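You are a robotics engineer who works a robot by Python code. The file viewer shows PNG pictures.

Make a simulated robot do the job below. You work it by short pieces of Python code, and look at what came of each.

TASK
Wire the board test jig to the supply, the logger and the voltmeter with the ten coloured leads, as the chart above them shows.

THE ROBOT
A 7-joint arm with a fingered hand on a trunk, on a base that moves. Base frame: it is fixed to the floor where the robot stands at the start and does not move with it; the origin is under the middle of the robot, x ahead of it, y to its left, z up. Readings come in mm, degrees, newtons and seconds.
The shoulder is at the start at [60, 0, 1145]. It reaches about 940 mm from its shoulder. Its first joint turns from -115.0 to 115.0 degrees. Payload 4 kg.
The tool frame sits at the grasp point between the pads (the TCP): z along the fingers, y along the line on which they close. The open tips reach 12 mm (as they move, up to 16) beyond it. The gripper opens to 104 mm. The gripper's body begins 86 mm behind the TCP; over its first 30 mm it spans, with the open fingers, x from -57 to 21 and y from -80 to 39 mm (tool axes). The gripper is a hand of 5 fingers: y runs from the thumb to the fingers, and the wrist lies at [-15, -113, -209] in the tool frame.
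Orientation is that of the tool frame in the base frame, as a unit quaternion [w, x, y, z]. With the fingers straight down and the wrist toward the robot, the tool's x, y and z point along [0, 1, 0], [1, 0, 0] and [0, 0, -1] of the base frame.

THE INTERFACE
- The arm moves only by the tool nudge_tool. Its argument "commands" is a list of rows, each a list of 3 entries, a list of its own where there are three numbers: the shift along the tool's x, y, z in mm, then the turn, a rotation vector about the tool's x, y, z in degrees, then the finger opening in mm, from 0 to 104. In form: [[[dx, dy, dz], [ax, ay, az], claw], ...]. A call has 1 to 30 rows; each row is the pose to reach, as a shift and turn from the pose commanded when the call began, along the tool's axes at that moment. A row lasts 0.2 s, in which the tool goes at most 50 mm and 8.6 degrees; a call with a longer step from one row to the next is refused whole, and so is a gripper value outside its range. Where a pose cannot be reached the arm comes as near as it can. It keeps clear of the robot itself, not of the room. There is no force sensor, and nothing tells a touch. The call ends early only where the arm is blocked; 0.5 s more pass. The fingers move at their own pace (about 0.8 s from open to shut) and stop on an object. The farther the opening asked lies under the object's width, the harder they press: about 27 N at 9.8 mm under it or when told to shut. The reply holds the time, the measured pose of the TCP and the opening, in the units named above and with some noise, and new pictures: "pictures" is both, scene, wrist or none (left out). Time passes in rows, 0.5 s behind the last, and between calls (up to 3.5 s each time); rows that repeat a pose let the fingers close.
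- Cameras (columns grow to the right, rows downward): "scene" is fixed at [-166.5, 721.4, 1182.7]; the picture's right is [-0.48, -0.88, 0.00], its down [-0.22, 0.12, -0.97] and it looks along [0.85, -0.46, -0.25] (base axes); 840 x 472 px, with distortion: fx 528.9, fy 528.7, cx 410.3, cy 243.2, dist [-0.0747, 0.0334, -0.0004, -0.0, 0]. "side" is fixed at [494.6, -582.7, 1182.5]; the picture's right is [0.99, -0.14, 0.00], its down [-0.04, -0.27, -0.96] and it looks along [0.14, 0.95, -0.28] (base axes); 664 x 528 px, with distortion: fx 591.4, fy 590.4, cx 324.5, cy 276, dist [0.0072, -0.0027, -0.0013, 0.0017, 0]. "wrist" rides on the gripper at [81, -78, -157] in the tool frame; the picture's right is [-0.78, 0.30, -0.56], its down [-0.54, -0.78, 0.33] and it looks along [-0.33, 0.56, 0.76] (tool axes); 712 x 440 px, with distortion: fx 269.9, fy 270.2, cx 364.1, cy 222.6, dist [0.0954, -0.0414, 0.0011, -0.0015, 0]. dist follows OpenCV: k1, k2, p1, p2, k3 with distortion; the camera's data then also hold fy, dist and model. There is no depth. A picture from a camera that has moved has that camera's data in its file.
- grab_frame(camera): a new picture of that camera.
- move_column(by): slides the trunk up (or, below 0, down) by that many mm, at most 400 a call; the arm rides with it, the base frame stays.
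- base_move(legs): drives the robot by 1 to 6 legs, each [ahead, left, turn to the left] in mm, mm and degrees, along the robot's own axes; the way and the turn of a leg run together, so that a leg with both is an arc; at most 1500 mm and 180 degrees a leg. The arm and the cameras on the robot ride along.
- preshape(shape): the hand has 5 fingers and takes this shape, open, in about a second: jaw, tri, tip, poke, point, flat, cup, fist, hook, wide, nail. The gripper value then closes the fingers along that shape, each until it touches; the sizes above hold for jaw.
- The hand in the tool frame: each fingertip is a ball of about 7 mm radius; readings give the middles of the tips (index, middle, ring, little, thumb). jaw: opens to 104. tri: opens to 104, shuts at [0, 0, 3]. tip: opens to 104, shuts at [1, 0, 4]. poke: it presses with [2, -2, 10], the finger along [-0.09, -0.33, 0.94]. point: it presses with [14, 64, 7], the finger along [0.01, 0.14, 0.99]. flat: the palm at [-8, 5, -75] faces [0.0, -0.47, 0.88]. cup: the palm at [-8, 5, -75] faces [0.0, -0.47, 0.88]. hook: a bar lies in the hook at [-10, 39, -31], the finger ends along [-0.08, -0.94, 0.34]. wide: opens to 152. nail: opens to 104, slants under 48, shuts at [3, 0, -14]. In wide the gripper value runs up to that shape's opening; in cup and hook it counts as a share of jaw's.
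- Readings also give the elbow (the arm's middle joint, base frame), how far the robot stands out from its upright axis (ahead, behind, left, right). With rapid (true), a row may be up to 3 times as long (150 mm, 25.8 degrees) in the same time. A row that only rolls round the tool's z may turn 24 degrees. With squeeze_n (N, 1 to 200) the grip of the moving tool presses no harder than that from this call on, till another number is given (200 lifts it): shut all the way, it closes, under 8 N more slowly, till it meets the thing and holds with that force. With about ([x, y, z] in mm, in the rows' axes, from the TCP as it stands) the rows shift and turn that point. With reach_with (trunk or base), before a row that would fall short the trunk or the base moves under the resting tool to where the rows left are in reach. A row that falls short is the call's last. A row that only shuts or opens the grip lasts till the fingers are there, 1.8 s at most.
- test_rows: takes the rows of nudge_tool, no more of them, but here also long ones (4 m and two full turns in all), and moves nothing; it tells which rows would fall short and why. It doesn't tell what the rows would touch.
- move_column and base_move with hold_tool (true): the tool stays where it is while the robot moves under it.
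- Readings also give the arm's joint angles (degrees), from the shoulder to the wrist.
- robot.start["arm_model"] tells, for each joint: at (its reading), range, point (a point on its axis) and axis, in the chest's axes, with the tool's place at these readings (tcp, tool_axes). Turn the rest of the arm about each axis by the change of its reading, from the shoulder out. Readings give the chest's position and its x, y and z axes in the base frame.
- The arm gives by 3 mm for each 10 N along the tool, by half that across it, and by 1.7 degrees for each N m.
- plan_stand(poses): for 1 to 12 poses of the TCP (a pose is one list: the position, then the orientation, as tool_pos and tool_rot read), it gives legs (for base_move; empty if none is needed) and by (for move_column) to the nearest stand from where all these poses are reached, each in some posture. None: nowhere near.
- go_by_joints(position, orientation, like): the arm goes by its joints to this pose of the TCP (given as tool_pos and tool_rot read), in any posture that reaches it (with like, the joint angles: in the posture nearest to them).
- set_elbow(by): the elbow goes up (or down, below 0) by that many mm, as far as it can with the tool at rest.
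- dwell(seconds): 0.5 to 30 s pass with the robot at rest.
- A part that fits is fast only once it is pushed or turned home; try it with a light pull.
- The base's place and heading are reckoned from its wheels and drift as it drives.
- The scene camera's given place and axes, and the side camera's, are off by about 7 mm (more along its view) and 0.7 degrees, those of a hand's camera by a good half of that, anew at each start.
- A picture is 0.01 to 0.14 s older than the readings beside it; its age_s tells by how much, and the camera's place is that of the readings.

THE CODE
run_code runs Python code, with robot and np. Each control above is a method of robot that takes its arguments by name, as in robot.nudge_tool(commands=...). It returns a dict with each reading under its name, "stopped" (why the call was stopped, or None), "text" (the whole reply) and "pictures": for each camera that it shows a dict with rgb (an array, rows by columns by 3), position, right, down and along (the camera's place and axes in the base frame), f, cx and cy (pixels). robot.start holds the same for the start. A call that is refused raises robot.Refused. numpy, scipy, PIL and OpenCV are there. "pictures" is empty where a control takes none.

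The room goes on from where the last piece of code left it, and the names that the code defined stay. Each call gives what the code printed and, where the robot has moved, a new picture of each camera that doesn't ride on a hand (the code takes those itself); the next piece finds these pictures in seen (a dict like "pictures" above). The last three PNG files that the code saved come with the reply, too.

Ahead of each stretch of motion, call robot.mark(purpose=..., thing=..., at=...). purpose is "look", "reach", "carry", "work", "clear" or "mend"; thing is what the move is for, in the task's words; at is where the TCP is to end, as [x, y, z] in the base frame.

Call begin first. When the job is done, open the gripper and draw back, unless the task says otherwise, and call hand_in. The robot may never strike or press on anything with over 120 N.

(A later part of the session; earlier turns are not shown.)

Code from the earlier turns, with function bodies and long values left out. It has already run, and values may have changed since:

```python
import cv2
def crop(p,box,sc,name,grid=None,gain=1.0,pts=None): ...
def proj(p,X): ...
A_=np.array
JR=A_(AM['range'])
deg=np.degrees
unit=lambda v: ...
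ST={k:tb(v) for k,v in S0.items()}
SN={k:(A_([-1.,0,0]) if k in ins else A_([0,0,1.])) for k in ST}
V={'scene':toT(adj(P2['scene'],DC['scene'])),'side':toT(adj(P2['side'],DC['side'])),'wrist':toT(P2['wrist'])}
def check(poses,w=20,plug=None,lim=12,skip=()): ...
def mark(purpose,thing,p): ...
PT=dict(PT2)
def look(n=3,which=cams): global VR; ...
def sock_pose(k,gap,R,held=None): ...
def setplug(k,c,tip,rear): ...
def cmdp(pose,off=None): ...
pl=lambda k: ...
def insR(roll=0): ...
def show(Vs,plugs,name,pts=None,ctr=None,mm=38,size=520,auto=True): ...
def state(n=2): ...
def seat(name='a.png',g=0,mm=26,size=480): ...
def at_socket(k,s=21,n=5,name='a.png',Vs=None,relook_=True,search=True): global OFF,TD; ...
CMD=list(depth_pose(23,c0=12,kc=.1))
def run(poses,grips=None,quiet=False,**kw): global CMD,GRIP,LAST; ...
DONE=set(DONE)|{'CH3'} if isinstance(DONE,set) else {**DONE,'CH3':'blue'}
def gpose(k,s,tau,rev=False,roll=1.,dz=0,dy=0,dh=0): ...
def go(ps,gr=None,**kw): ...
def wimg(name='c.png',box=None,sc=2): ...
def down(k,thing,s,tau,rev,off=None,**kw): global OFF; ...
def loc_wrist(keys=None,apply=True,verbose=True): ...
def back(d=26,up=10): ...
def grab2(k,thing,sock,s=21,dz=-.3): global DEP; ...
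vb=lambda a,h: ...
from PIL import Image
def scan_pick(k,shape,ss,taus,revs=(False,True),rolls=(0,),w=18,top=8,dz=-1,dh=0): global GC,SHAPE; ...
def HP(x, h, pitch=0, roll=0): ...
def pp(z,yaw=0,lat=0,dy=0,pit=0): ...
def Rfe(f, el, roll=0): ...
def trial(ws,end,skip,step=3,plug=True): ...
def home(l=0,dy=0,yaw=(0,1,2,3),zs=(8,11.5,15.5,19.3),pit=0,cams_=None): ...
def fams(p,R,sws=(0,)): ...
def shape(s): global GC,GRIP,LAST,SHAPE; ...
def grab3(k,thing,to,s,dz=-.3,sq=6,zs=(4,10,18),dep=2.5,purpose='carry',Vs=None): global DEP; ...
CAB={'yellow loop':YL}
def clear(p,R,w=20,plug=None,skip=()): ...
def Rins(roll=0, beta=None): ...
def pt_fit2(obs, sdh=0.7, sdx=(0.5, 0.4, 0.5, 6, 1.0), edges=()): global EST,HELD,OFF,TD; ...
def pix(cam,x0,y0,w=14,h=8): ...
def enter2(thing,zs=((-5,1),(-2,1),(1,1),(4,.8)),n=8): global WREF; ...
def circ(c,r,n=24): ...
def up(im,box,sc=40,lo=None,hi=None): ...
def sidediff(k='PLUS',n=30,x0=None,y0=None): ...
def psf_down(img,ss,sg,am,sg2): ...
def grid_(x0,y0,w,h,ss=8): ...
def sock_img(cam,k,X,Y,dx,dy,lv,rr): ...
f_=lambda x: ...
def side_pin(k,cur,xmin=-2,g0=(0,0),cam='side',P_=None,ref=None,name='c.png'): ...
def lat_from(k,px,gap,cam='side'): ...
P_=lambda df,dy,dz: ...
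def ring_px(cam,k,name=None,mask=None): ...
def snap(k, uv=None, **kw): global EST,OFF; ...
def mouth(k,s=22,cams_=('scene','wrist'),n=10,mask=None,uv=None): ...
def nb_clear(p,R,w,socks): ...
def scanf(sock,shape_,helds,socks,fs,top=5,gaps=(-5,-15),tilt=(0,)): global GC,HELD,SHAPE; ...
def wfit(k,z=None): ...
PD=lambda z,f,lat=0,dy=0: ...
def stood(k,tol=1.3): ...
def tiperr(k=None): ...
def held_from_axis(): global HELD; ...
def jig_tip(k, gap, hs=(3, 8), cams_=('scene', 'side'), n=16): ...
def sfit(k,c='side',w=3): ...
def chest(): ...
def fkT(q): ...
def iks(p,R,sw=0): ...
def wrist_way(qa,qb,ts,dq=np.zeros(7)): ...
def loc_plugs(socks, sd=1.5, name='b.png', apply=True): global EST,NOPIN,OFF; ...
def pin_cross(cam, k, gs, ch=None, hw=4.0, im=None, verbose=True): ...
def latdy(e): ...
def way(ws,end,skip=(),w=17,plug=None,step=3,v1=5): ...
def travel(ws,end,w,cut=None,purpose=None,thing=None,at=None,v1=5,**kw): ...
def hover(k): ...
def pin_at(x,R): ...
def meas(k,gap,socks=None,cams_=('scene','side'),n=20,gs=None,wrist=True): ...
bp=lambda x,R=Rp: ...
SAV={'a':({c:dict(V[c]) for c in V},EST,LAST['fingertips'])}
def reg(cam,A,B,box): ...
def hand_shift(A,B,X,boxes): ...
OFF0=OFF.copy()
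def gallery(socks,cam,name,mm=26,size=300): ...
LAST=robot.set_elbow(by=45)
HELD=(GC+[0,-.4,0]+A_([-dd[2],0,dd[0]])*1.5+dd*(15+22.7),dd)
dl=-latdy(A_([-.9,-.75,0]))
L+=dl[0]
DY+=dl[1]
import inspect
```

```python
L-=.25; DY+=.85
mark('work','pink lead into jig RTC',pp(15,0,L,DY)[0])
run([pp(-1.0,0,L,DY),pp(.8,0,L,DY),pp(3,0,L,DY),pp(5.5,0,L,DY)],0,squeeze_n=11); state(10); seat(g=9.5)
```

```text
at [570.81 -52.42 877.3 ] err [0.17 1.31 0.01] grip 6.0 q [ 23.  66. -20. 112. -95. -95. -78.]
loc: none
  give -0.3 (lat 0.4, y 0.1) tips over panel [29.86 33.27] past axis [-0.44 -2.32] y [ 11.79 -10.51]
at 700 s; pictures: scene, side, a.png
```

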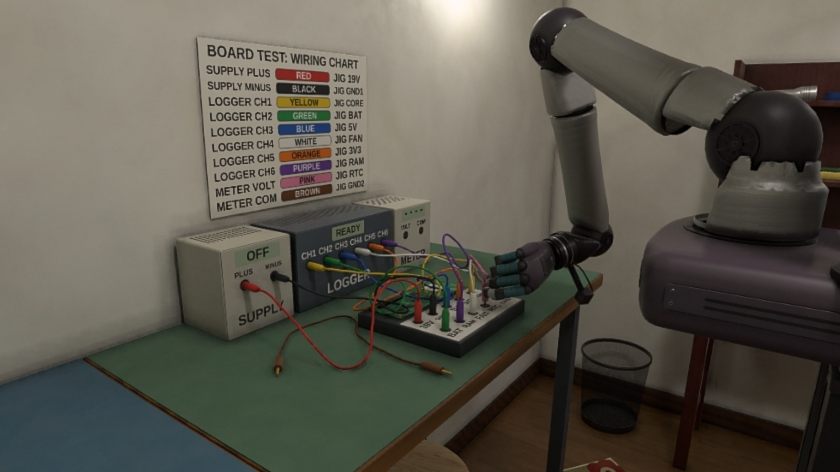

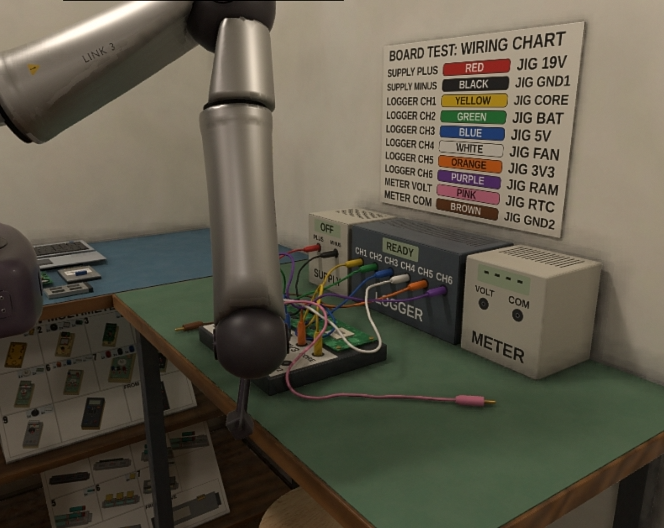

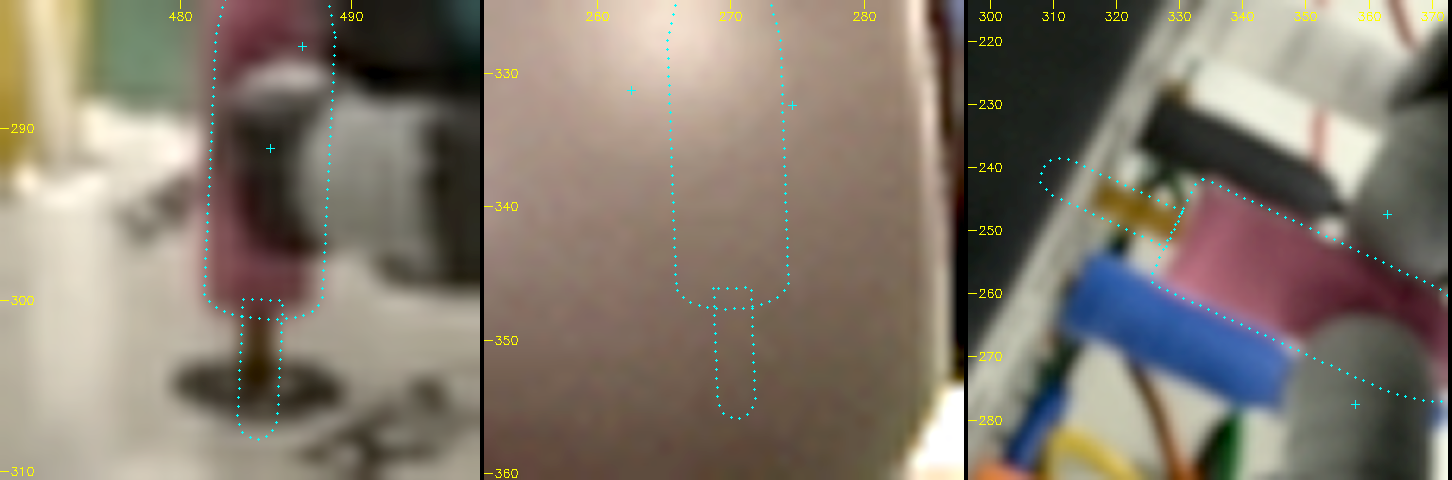

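```python
run([pp(8.5,0,L,DY),pp(12,.6,L+.4,DY),pp(16,1.3,L+.8,DY),pp(20,2,L+1.0,DY)],0,squeeze_n=22); state(10); seat(g=0)
```

```text
at [571.4  -53.04 867.4 ] err [-0.13  0.23  4.61] grip 6.0 q [ 24.  69. -20. 110. -94. -96. -78.]
loc: none
  give 4.1 (lat -0.4, y -1.6) tips over panel [19.98 22.65] past axis [-0.25 -3.77] y [ 10.36 -10.12]
at 701 s; pictures: scene, side, a.png
```

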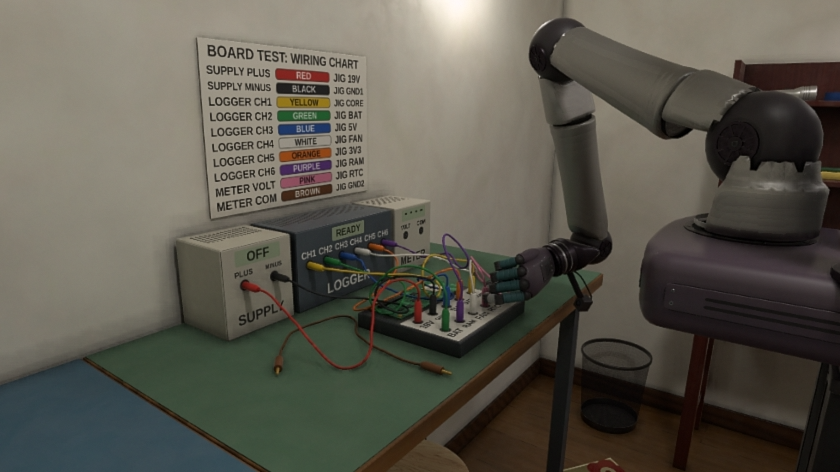

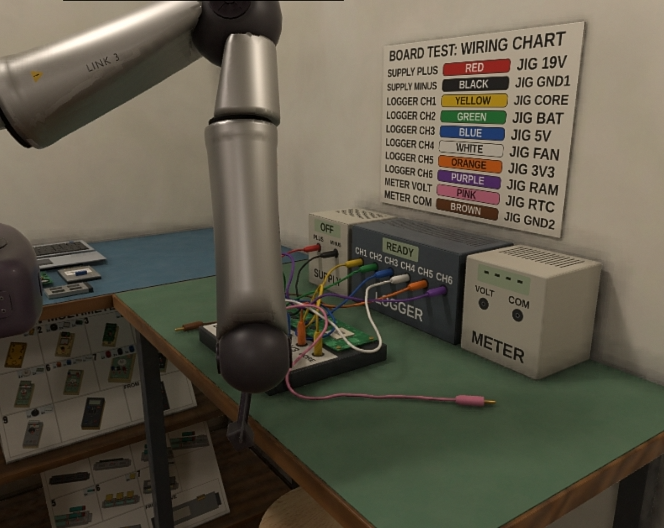

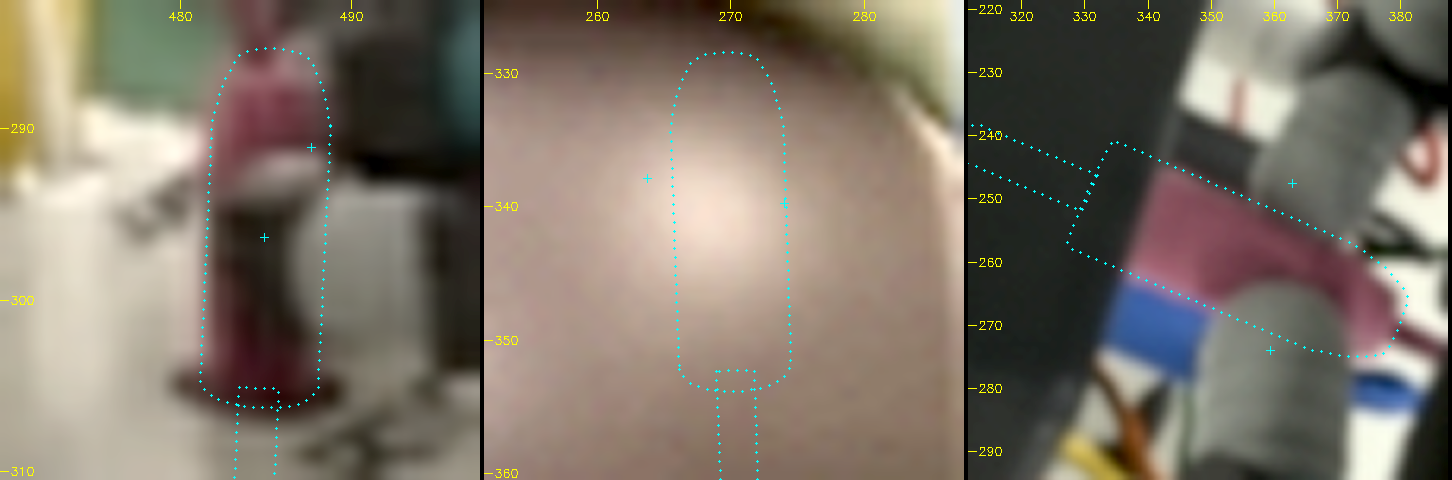

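```python
look(12); VA={c:dict(V[c]) for c in V}
run([pp(22.2,2.3,L+1.0,DY+.3)],0,squeeze_n=27); state(12); seat(g=0)
print(reg('scene',VA,V,(480,283,490,291)))
```

```text
at [571.78 -55.   864.9 ] err [ 0.38 -2.01  4.31] grip 5.6 q [ 24.  69. -19. 110. -94. -96. -78.]
loc: none
  give 4.1 (lat -0.7, y -1.8) tips over panel [20.16 21.75] past axis [-0.44 -2.67] y [ 11.53 -10.44]
[0.25 0.2 ]
at 702 s; pictures: scene, side, a.png
```

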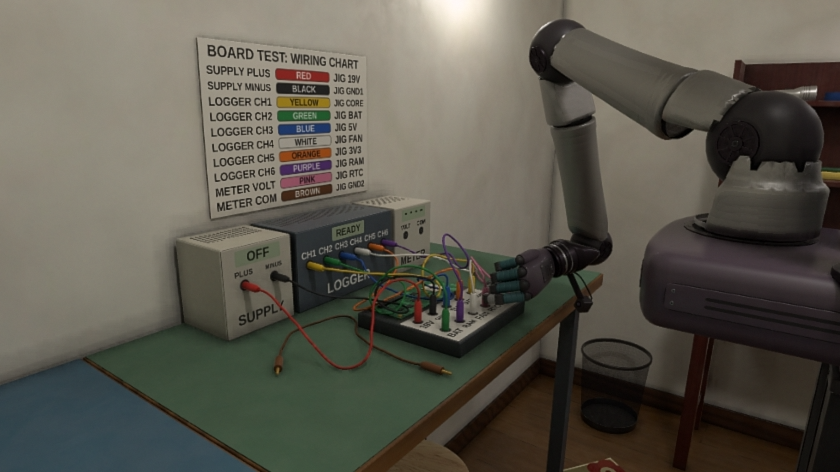

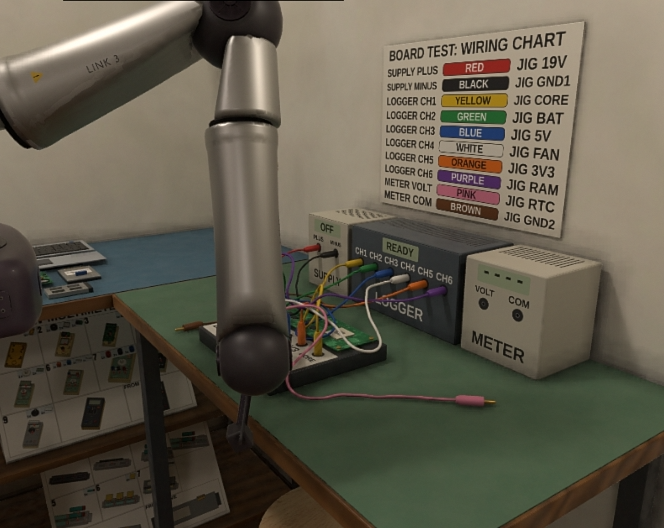

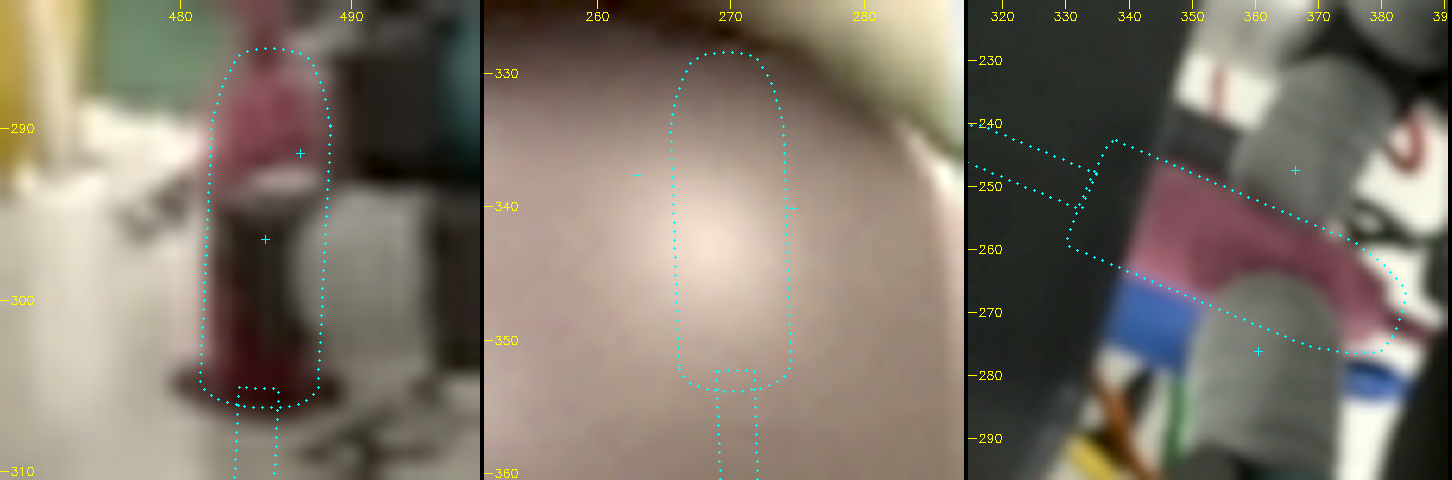

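```python
look(12); VB={c:dict(V[c]) for c in V}
run([pp(18,1.5,L+1.0,DY+.3),pp(14.3,.5,L+.7,DY+.3)],0,squeeze_n=22); state(12); seat(g=0)
print(reg('scene',VB,V,(480,283,490,290)))
```

```text
at [572.58 -54.5  867.7 ] err [ 1.43 -1.35 -0.79] grip 4.8 q [ 24.  68. -20. 111. -94. -95. -79.]
loc: none
  give -1.2 (lat 0.4, y -2.3) tips over panel [21.9  22.01] past axis [ 0.15 -1.79] y [  9.77 -10.63]
[-0.14 -0.31]
at 703 s; pictures: scene, side, a.png
```

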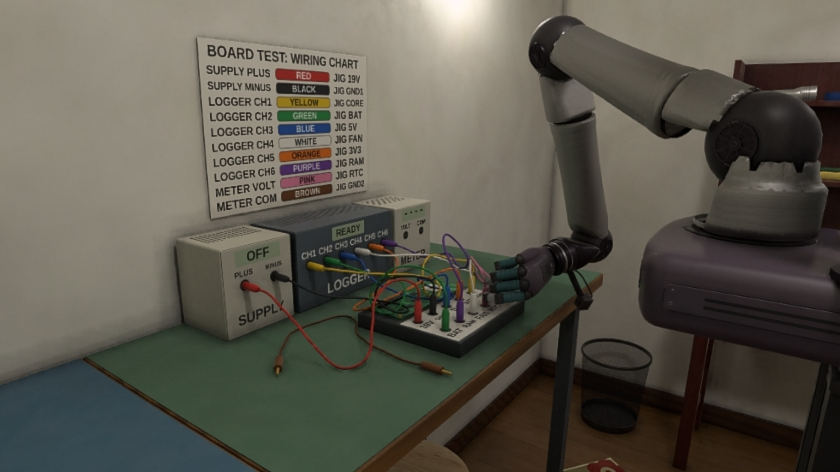

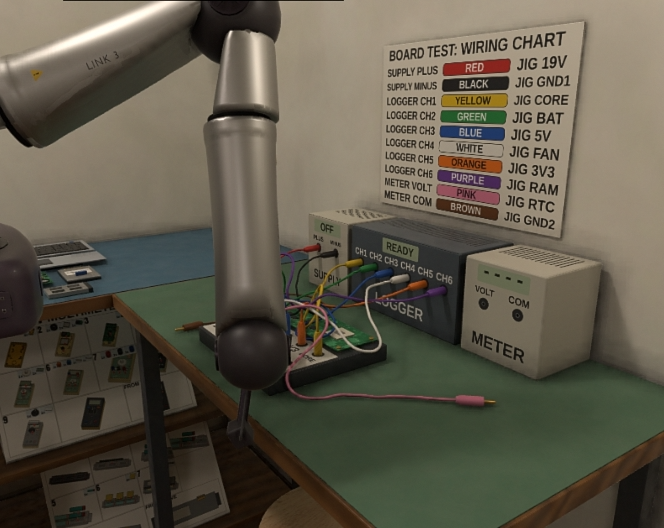

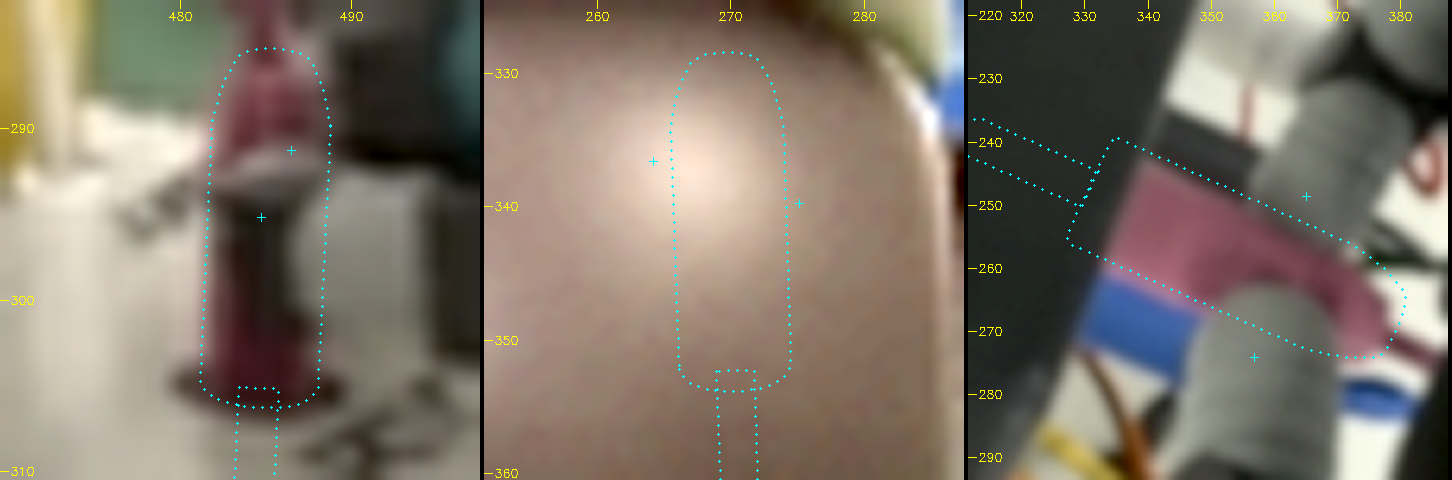

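```python
print(V['wrist']['position'])
mark('clear','pink lead at jig RTC',pp(8,0,L,DY)[0])
run([pp(16,.3,L+.5,DY+.2)],17,quiet=True)
run([pp(12,0,L,DY),pp(8.5,0,L,DY)],17); look(25); print(V['wrist']['position'],LAST['fingertips'])
crop(np.clip(V['wrist']['rgb'],0,255).astype('uint8'),(300,160,400,270),10,'a.png',grid=10,gain=1.5)
crop(np.clip(V['wrist']['rgb'],0,255).astype('uint8'),(240,250,350,370),9,'b.png',grid=10,gain=1.5)
```

```text
[ 446.61 -199.75  839.6 ]
at [570.37 -53.54 874.9 ] err [-0.26  0.19  0.61] grip 17.5 q [ 23.  67. -20. 111. -94. -95. -79.]
[ 444.79 -199.24  846.69] [[3.2, 15.7, -14.4], [-8.8, -4.2, -47.9], [-24.2, -6.9, -55.9], [-35.9, -7.5, -61.7], [1.6, -16.6, -14.8]]
at 704 s; pictures: scene, side, a.png, b.png
```

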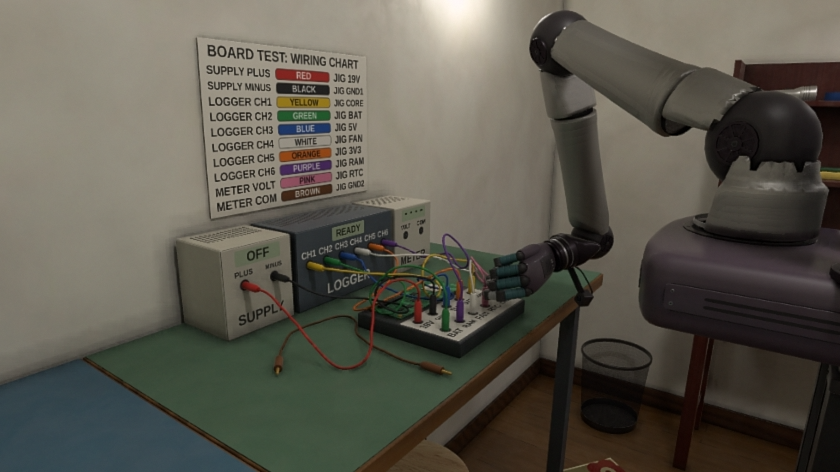

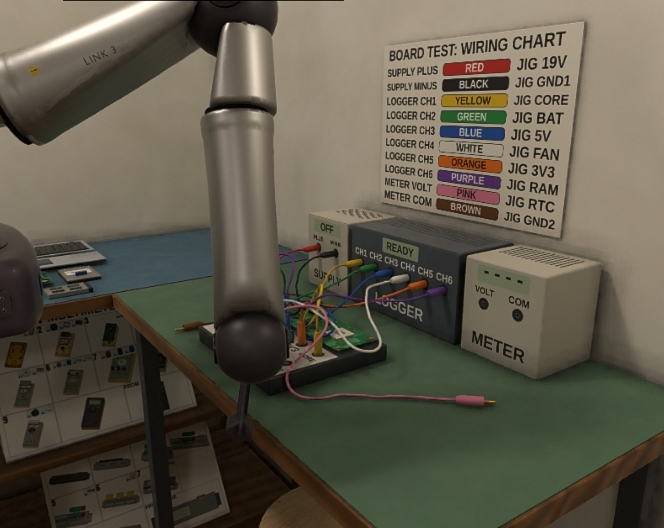

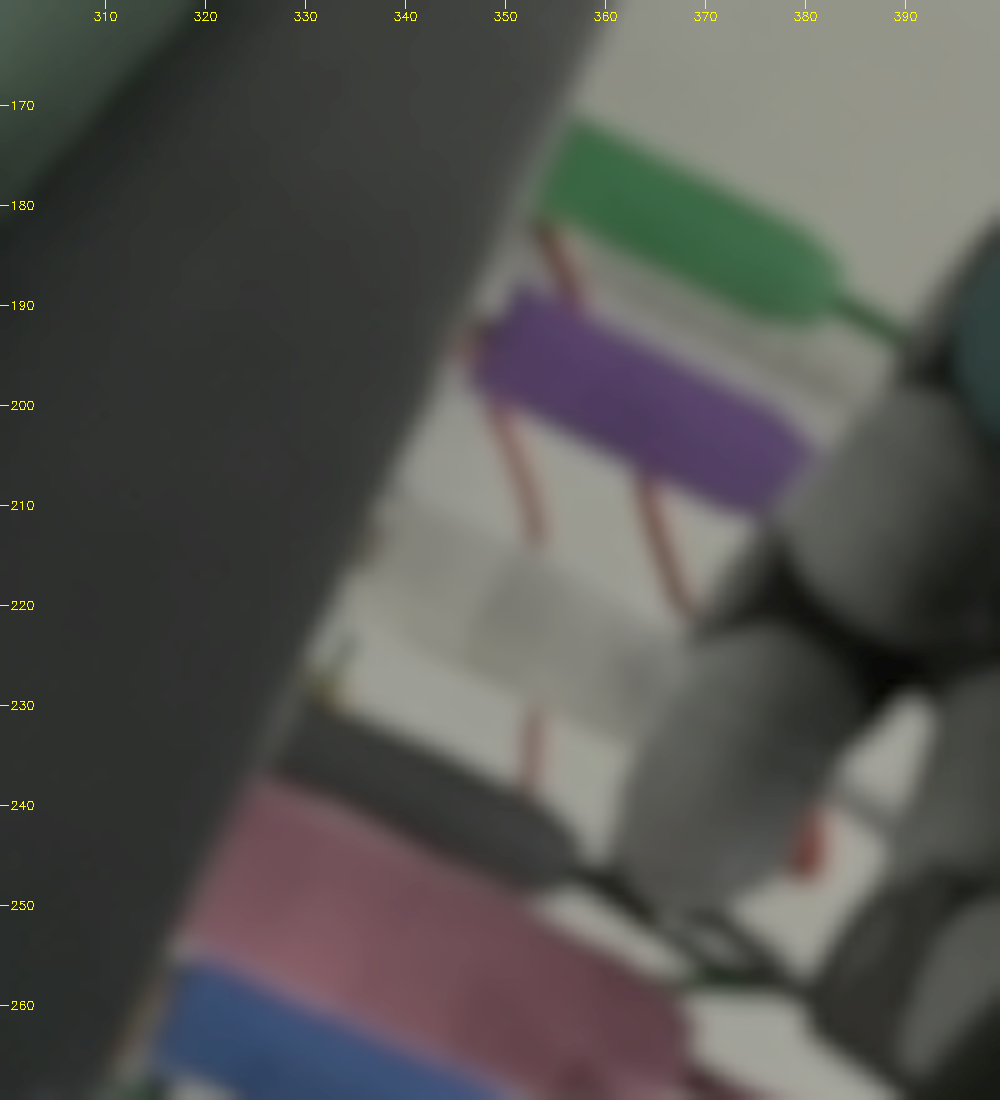

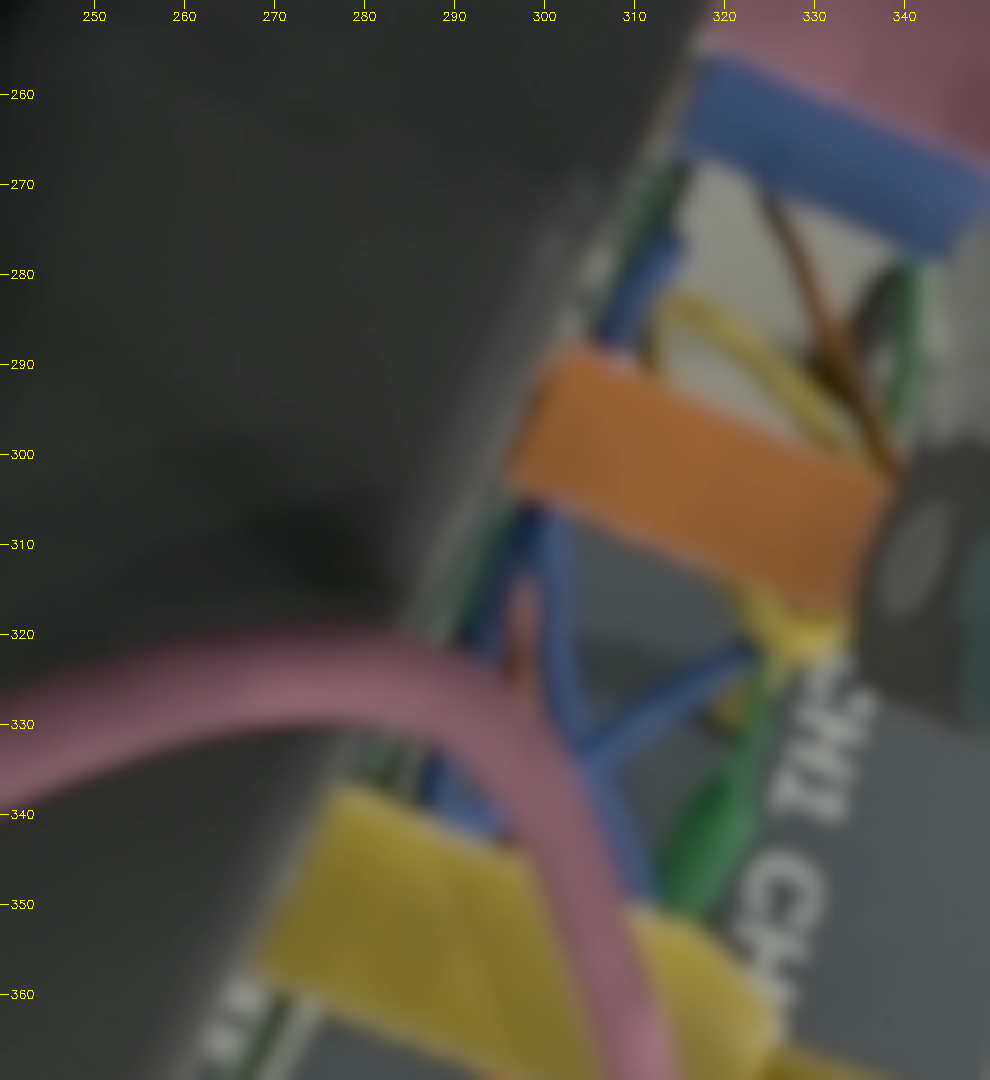

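```python
DONE['RTC']='pink'
look(40); loc_plugs(['CORE','BAT'],name='c.png'); SAV['edge_rtc']={'wrist':dict(V['wrist'])}
def edge_view(socks,name='a.png',c=None,W=11,lo=-5,hi=9,sc=16,gain=1.5):
    c=c or V['wrist']; ims=[]
    for k in socks:
        n=SN[k]; r_=unit(ST[k]-c['position']); e=unit(np.cross(r_,n)); xs=np.arange(-W,W,1/sc); ys=np.arange(hi,lo,-1/sc); XX,YY=np.meshgrid(xs,ys)
        uv=proj(c,ST[k]+np.outer(XX.ravel(),e)+np.outer(YY.ravel(),n)).astype(np.float32)
        im=cv2.remap(c['rgb'].astype(np.float32),uv[:,0].reshape(XX.shape),uv[:,1].reshape(XX.shape),cv2.INTER_CUBIC)
        im=np.ascontiguousarray(np.clip(255*(np.clip(im,0,None)/np.percentile(im,99.5))**(1/gain),0,255).astype(np.uint8))
        for y in range(lo+1,hi): cv2.line(im,(0,int((hi-y)*sc)),(12 if y==0 else 5,int((hi-y)*sc)),(0,255,255),1)
        cv2.putText(im,k+' %.0f'%deg(np.arcsin(-r_@n)),(15,16),0,.55,(255,255,255),2); ims.append(np.pad(im,((0,3),(0,3),(0,0))))
    n=4; ims+=[np.zeros_like(ims[0])]*(-len(ims)%n); Image.fromarray(np.vstack([np.hstack(ims[i:i+n]) for i in range(0,len(ims),n)])).save(name)
edge_view(['BAT','RAM','FAN','RTC','GND1','5V','3V3','CORE'])
```

```text
CORE seen off by [0.87 1.62 0.97]
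BAT seen off by [-0.21  0.36  0.26]
hand shift [-0.02 -1.06 -0.58] res [array([-0.06,  0.05,  0.3 ]), array([ 0.06, -0.01, -0.28])]
at 704 s; pictures: c.png, a.png
```

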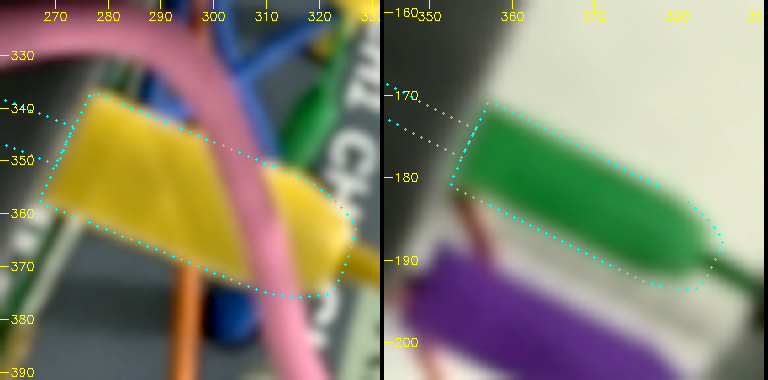

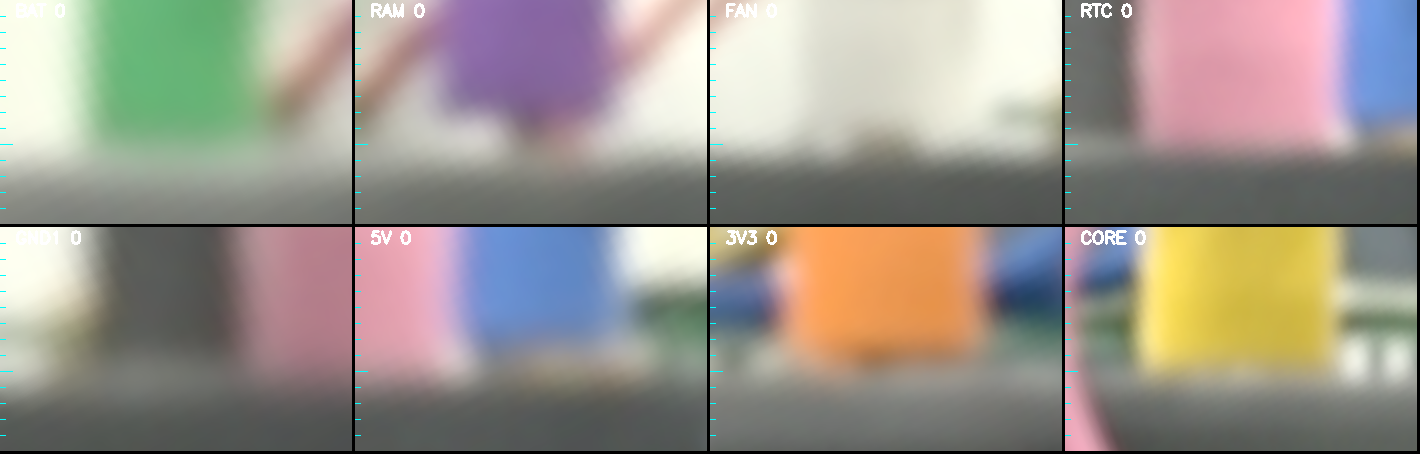

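```python
look(10)
setplug('pink1','side',(495.5,401.5),(455,399.5)); sfit('pink1'); sfit('pink1')
show({'side':V['side']},[pl('pink1')],'a.png',mm=45,size=600)
print(list(PT.keys()), list(CAB.keys()))
scan_pick('pink1','nail',(22,),(20,),revs=(False,True))
gp=gpose('pink1',22,20,False,roll=1e-6,dz=-1.1); fams(*gp,sws=(-30,0,30)); fams(*CMD,sws=(0,))
```

```text
pink1 [ 736.22 -316.28  826.61] len 49.6 head -41.2
pink1 -> [ 735.98 -316.26  826.61] -43.40958571442406
pink1 -> [ 735.97 -316.27  826.61] -43.42250283872695
['pink1', 'brown2', 'brown1'] ['red', 'green', 'yellow', 'purple', 'white', 'orange', 'blue']
nail s 22 rev False tau 20 roll 0 clear 6.3 margin 40 [ 21.  70.  10.  69. 119. -62. -17.] [(('table', 'ring'), (6.3, 0)), (('table', 'mid'), (7.7, 0)), (('table', 'lit'), (10.2, 0))]
nail s 22 rev True tau 20 roll 0 clear 6.3 margin 28 [ 40.  87.  -0.  30.  38.  83. -92.] [(('table', 'ring'), (6.3, 0)), (('table', 'mid'), (7.7, 0)), (('table', 'lit'), (10.2, 0))]
  sw -30 [ -3.  74. -30.  70. -16.  48. 142.]
  sw -30 [ -3.  74. -30.  70. 164. -48. -38.]
  sw 0 [ 15.  69.   0.  70. -51.  57. 160.]
  sw 0 [ 15.  69.   0.  70. 129. -57. -20.]
  sw 30 [ 32.  74.  30.  70. -80.  73. 168.]
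  sw 30 [ 32.  74.  30.  70. 100. -73. -12.]
  sw 0 [ 42.  64.   0. 111.  73.  78. 105.]
  sw 0 [  42.   64.    0.  111. -107.  -78.  -75.]
at 704 s; pictures: a.png
```

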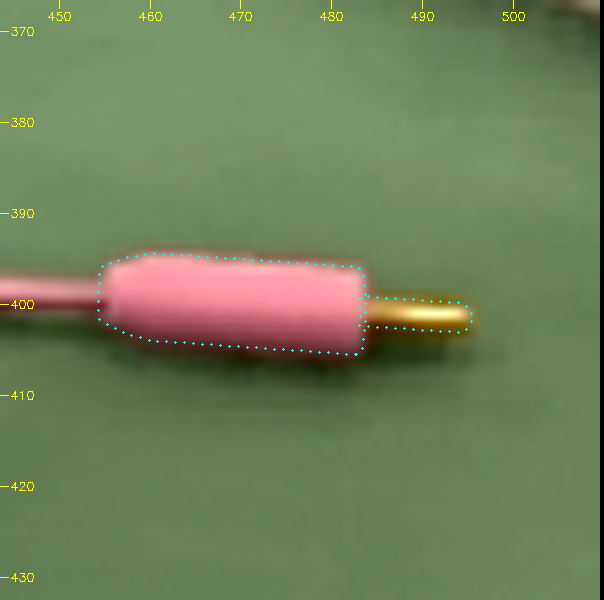

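```python
print(JR.T)
hp=cmdp((gp[0]+[0,0,17],gp[1]),A_([.2,-.5,-.5]))
qa=iks(CMD[0]+[-40,-30,60],CMD[1],-15)[1]; qb=iks(hp[0]+[0,0,40],hp[1],15)[1]; print(qa.round(),qb.round())
w=wrist_way(qa,qb,np.linspace(0,1,9),[0,0,0,0,0,20,0])
for p,R,W in w: print(p.round(),W.round(),R[:,2].round(2),(p+R@[81,-78,-157]).round())
```

```text
[[-112.  -18. -147.    2. -164. -115. -172.]
 [ 112.  155.  147.  152.  164.  115.  172.]]
[  35.   55.  -17.  117. -108.  -92.  -76.] [ 24.  63.  17.  73. 116. -67. -18.]
[531. -84. 934.] [ 401. -269. 1010.] [ 0.87  0.4  -0.29] [ 406. -228.  903.]
[ 643. -163.  921.] [ 445. -267. 1005.] [ 0.96 -0.04 -0.29] [ 468. -242.  895.]
[ 718. -251.  931.] [ 491. -261. 1003.] [ 0.85 -0.44 -0.28] [ 528. -240.  897.]
[ 754. -326.  947.] [ 535. -250. 1004.] [ 0.62 -0.71 -0.34] [ 593. -226.  908.]
[ 763. -376.  955.] [ 579. -234. 1009.] [ 0.39 -0.78 -0.48] [ 663. -212.  934.]
[ 757. -400.  952.] [ 620. -216. 1017.] [ 0.26 -0.71 -0.65] [ 726. -211.  973.]
[ 742. -398.  934.] [ 659. -195. 1029.] [ 0.22 -0.58 -0.79] [ 769. -224. 1014.]
[ 723. -364.  904.] [ 694. -173. 1044.] [ 0.23 -0.42 -0.88] [ 785. -243. 1041.]
[ 711. -292.  870.] [ 726. -151. 1062.] [ 0.25 -0.24 -0.94] [ 780. -251. 1046.]
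at 704 s; pictures: none, as the robot has not moved
```

```python
CAB['pink']=A_([ST['RTC']+[0,0,35],[565,-62,915],[590,-80,925],[615,-110,900],[590,-140,865],[555,-160,835],[560,-190,824],[620,-230,824],[700,-282,826]],float)
P_=[[531,-84,925],[575,-150,955],[630,-220,965],[675,-270,965],[700,-300,955],[712,-312,940],[714,-312,920],[713,-304,895],[711,-293,870]]
ws=[(back(28,12),CMD[1])]+[(p_,R) for p_,(p,R,W) in zip(P_,w)]
ps=way(ws,hp,skip=('pink1','RTC'))
```

```text
38 {('yellow', 'cam'): (9.0, 17), ('pink', 'cam'): (14.6, 17)}
[[  24.   66.  -20.  112.  -96.  -95.  -79.]
 [  30.   57.  -23.  118. -101.  -96.  -77.]
 [  28.   51.  -26.  124.  -80.  -92.  -72.]
 [  32.   49.  -15.  124.  -57.  -82.  -67.]
 [  34.   50.   -4.  122.  -32.  -76.  -63.]
 [  36.   53.    7.  117.   -9.  -75.  -60.]
 [  37.   57.   17.  111.   11.  -76.  -56.]
 [  39.   61.   26.  105.   27.  -79.  -50.]
 [  41.   66.   35.   99.   40.  -84.  -42.]
 [  42.   70.   43.   91.   52.  -88.  -34.]
 [  44.   75.   52.   84.   62.  -92.  -25.]
 [  46.   80.   60.   75.   73.  -95.  -18.]
 [  45.   83.   59.   71.   77.  -91.  -13.]
 [  45.   84.   58.   71.   77.  -91.  -13.]]
max step [2. 4. 4. 3. 9. 4. 3.] turn 178
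at 704 s; pictures: none, as the robot has not moved
```

```python
P_=[[531,-84,925],[575,-155,965],[628,-228,975],[672,-278,972],[700,-305,958],[712,-314,940],[714,-312,920],[713,-304,895],[711,-293,870]]
ws=[(back(28,12),CMD[1])]+[(p_,R) for p_,(p,R,W) in zip(P_,w)]
if travel(ws,hp,17,19,'reach','pink lead, free plug',gp[0]): hover('pink1')
```

```text
at [ 701.92 -307.74  954.7 ] err [-0.86 -0.66  0.87] grip 17.5 q [ 27.  55.   4. 112.  14. -73. -46.]
at [ 709.85 -291.47  829.1 ] err [-0.67  0.4  -1.2 ] grip 17.5 q [ 38.  75.  41.  71.  92. -80. -12.]
loc: none
est-cmd [-0.43  0.82 -1.02]
pink1 [ 736.48 -315.08  826.62] head -43.4
at 713 s; pictures: scene, side, a.png
```

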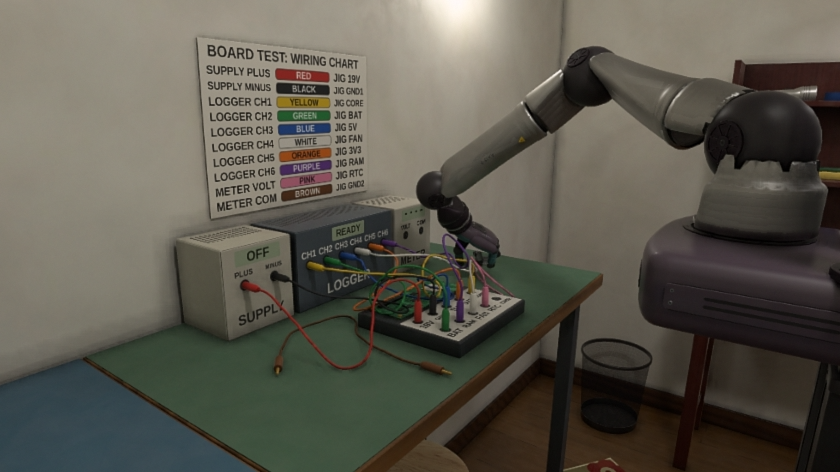

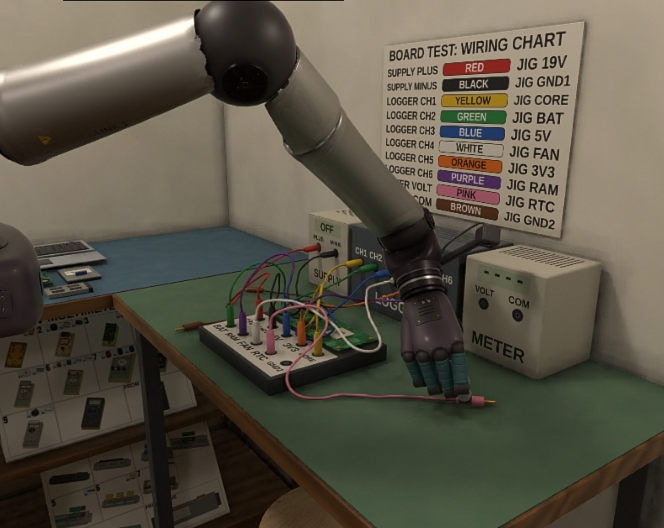

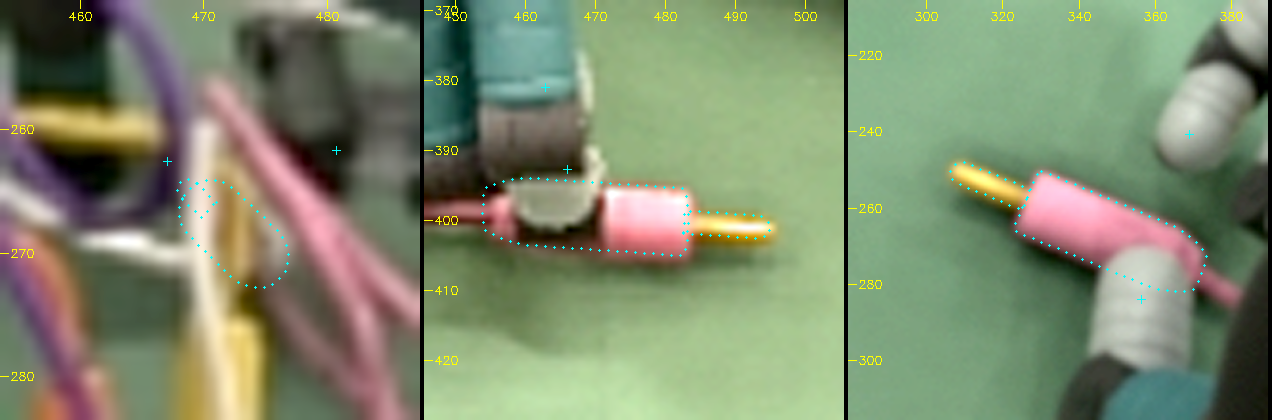

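```python
down('pink1','pink lead, free plug',22,20,False,roll=1e-6,dz=-1.1)
if stood('pink1'): print(grab2('pink1','pink lead to meter VOLT','VOLT',s=22))
```

```text
loc: none
  give [ 0.95 -0.65  0.82] tips z [828.27 828.04] lateral [ 15.49 -16.82] s [20.62 22.15] span 32.3 [  3.2  15.7 -14.4   1.6 -16.6 -14.8]
pink1 [ 737.46 -315.4   826.62] head -43.5
s [21.52 23.12] lateral [ 16.02 -16.28] z [828.27 828.04]
loc: none
lifted: span 24.6 grip 8.6
dir [ 0.74 -0.67 -0.  ] pitch 20.1 yaw -1.6 step 0.00 [0.05 0.06 0.11 0.05 0.15] s [21.43 22.38] past axis [-0.29 -3.24] y [ 12.6 -11.8]
depth 1.7
True
at 717 s; pictures: scene, side, a.png
```

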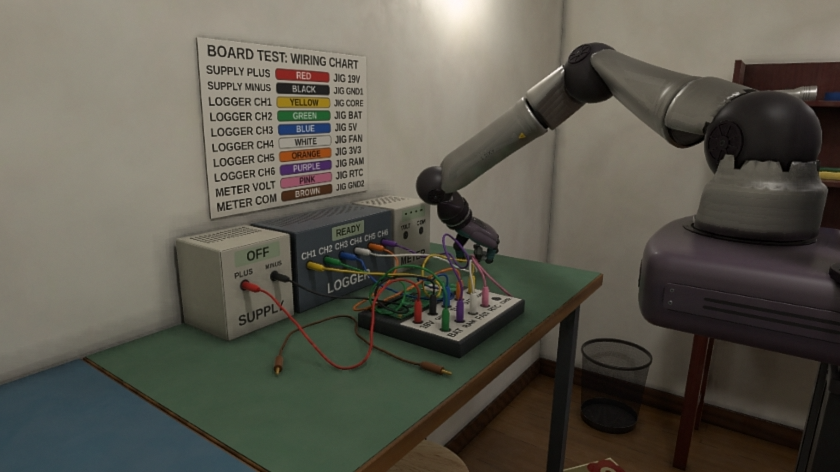

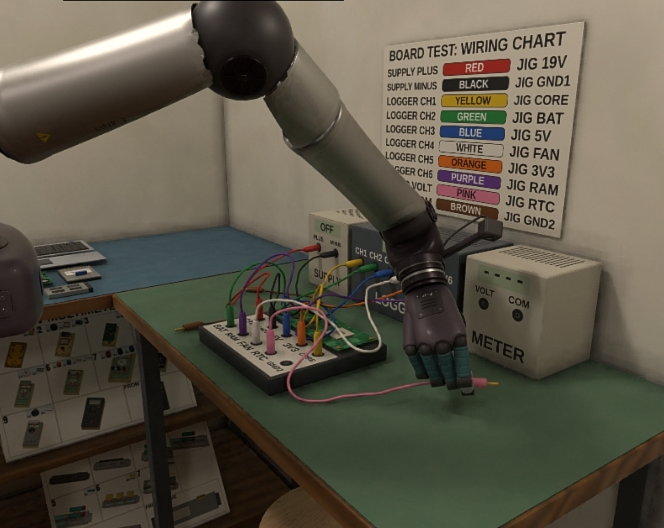

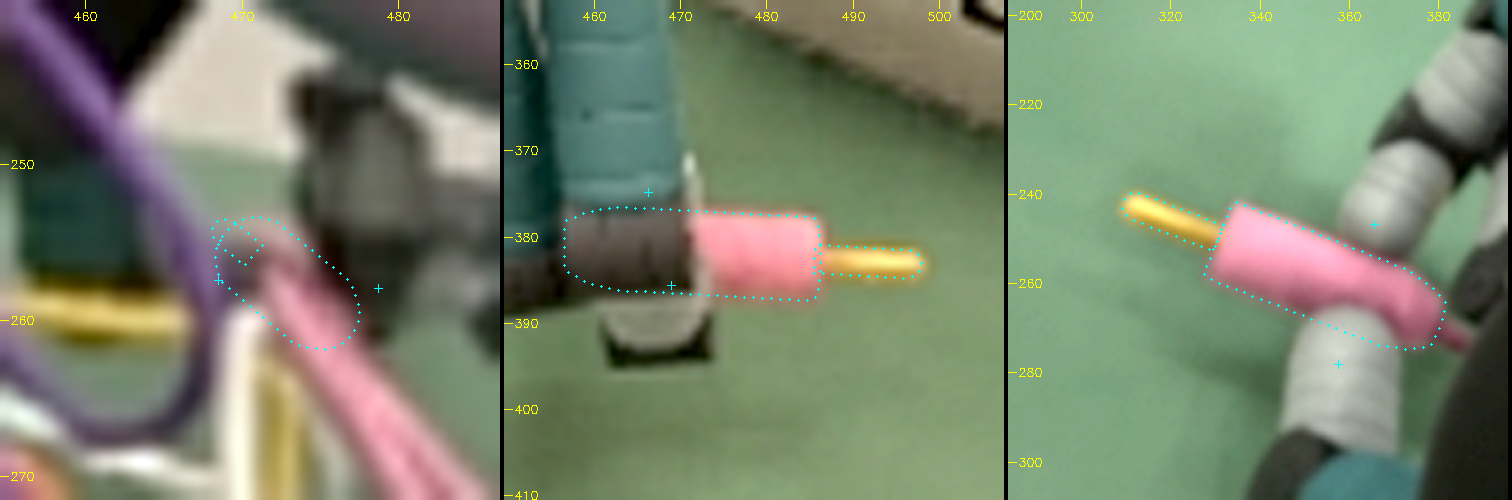

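```python
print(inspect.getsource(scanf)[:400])
scanf('VOLT',['CH6','CH5'],(-20,-10,0,10,20),helds=[(20,22,False)],top=5) if False else None
for ro in (-20,-10,0,10,20):
    e=sock_pose('VOLT',-1,insR(ro)); e2=sock_pose('VOLT',-17,insR(ro)); print(ro,check([e,e2],10,None,25,('pink1','pink')),nb_clear(*e2,9,['CH6']),iks(*e,30)[1].round(),(e[0]+e[1]@[81,-78,-157]).round())
```

```text
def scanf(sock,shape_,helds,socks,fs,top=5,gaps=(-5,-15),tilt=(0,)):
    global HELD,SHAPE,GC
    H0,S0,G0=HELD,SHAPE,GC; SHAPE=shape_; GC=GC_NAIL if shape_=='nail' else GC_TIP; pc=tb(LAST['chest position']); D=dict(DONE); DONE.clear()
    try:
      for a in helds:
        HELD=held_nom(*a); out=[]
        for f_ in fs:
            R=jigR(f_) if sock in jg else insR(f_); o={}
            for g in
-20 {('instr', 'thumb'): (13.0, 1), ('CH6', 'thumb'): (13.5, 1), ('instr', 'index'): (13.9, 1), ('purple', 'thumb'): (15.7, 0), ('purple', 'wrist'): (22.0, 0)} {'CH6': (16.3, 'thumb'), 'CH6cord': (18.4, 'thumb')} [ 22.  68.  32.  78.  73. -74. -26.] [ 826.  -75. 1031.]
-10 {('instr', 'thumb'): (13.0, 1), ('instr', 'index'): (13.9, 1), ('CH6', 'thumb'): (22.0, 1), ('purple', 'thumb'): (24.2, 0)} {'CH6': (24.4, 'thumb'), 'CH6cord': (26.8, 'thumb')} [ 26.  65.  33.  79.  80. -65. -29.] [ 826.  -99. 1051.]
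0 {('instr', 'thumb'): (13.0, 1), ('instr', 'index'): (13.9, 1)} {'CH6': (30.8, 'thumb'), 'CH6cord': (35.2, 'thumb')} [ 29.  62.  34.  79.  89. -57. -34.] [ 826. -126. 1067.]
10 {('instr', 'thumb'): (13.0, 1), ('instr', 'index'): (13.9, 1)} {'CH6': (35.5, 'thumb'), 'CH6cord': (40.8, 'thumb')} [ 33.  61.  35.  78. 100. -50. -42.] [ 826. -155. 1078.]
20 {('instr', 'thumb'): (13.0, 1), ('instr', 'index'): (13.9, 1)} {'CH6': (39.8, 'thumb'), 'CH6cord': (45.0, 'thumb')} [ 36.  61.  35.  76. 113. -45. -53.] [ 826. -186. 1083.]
at 717 s; pictures: none, as the robot has not moved
```

```python
OFF=EST[0]-CMD[0]; print(OFF)
end=cmdp(sock_pose('VOLT',13,insR(0)))
ws=[HP([722,-280,880],-30),HP([755,-222,903],-6),(end[0]+[-14,0,0],end[1])]
ps=trial(ws,end,('pink1','pink'))
mark('carry','pink lead to meter VOLT',end[0]); go(ps,0,squeeze_n=10)
look(10); loc_wrist(); loc_plugs(['CH6']); T,d=at_socket('VOLT',s=22,relook_=False,search=False,Vs=('side','wrist'))
```

```text
[-0.21 -1.35  0.  ]
10 {('instr', 'pin'): (13.4, 9)} reach ok
[[ 37.  73.  40.  72.  93. -79. -13.]
 [ 39.  68.  42.  80.  87. -73. -20.]
 [ 38.  64.  44.  86.  81. -65. -28.]
 [ 36.  65.  44.  83.  81. -63. -33.]]
max step [1. 2. 1. 3. 3. 3. 3.]
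at [ 788.45 -202.07  891.1 ] err [ 0.37  0.02 -0.53] grip 8.1 q [ 37.  66.  46.  83.  80. -64. -33.]
loc: none
CH6 seen off by [ 1.41 -0.09 -1.08]
hand shift [-1.28  0.09 -0.09] res [array([ 0.05, -0.  ,  0.  ])]
dir [ 1.   -0.01  0.02] pitch 19.0 yaw -1.0 step 0.00 [0.06 0.23 0.45 0.1  0.36] s [21.17 21.94] past axis [-1.63 -1.79] y [ 11.21 -11.49]
tip-socket [-13.66   1.85   0.6 ] angle 1.2
at 719 s; pictures: scene, side, b.png, a.png
```

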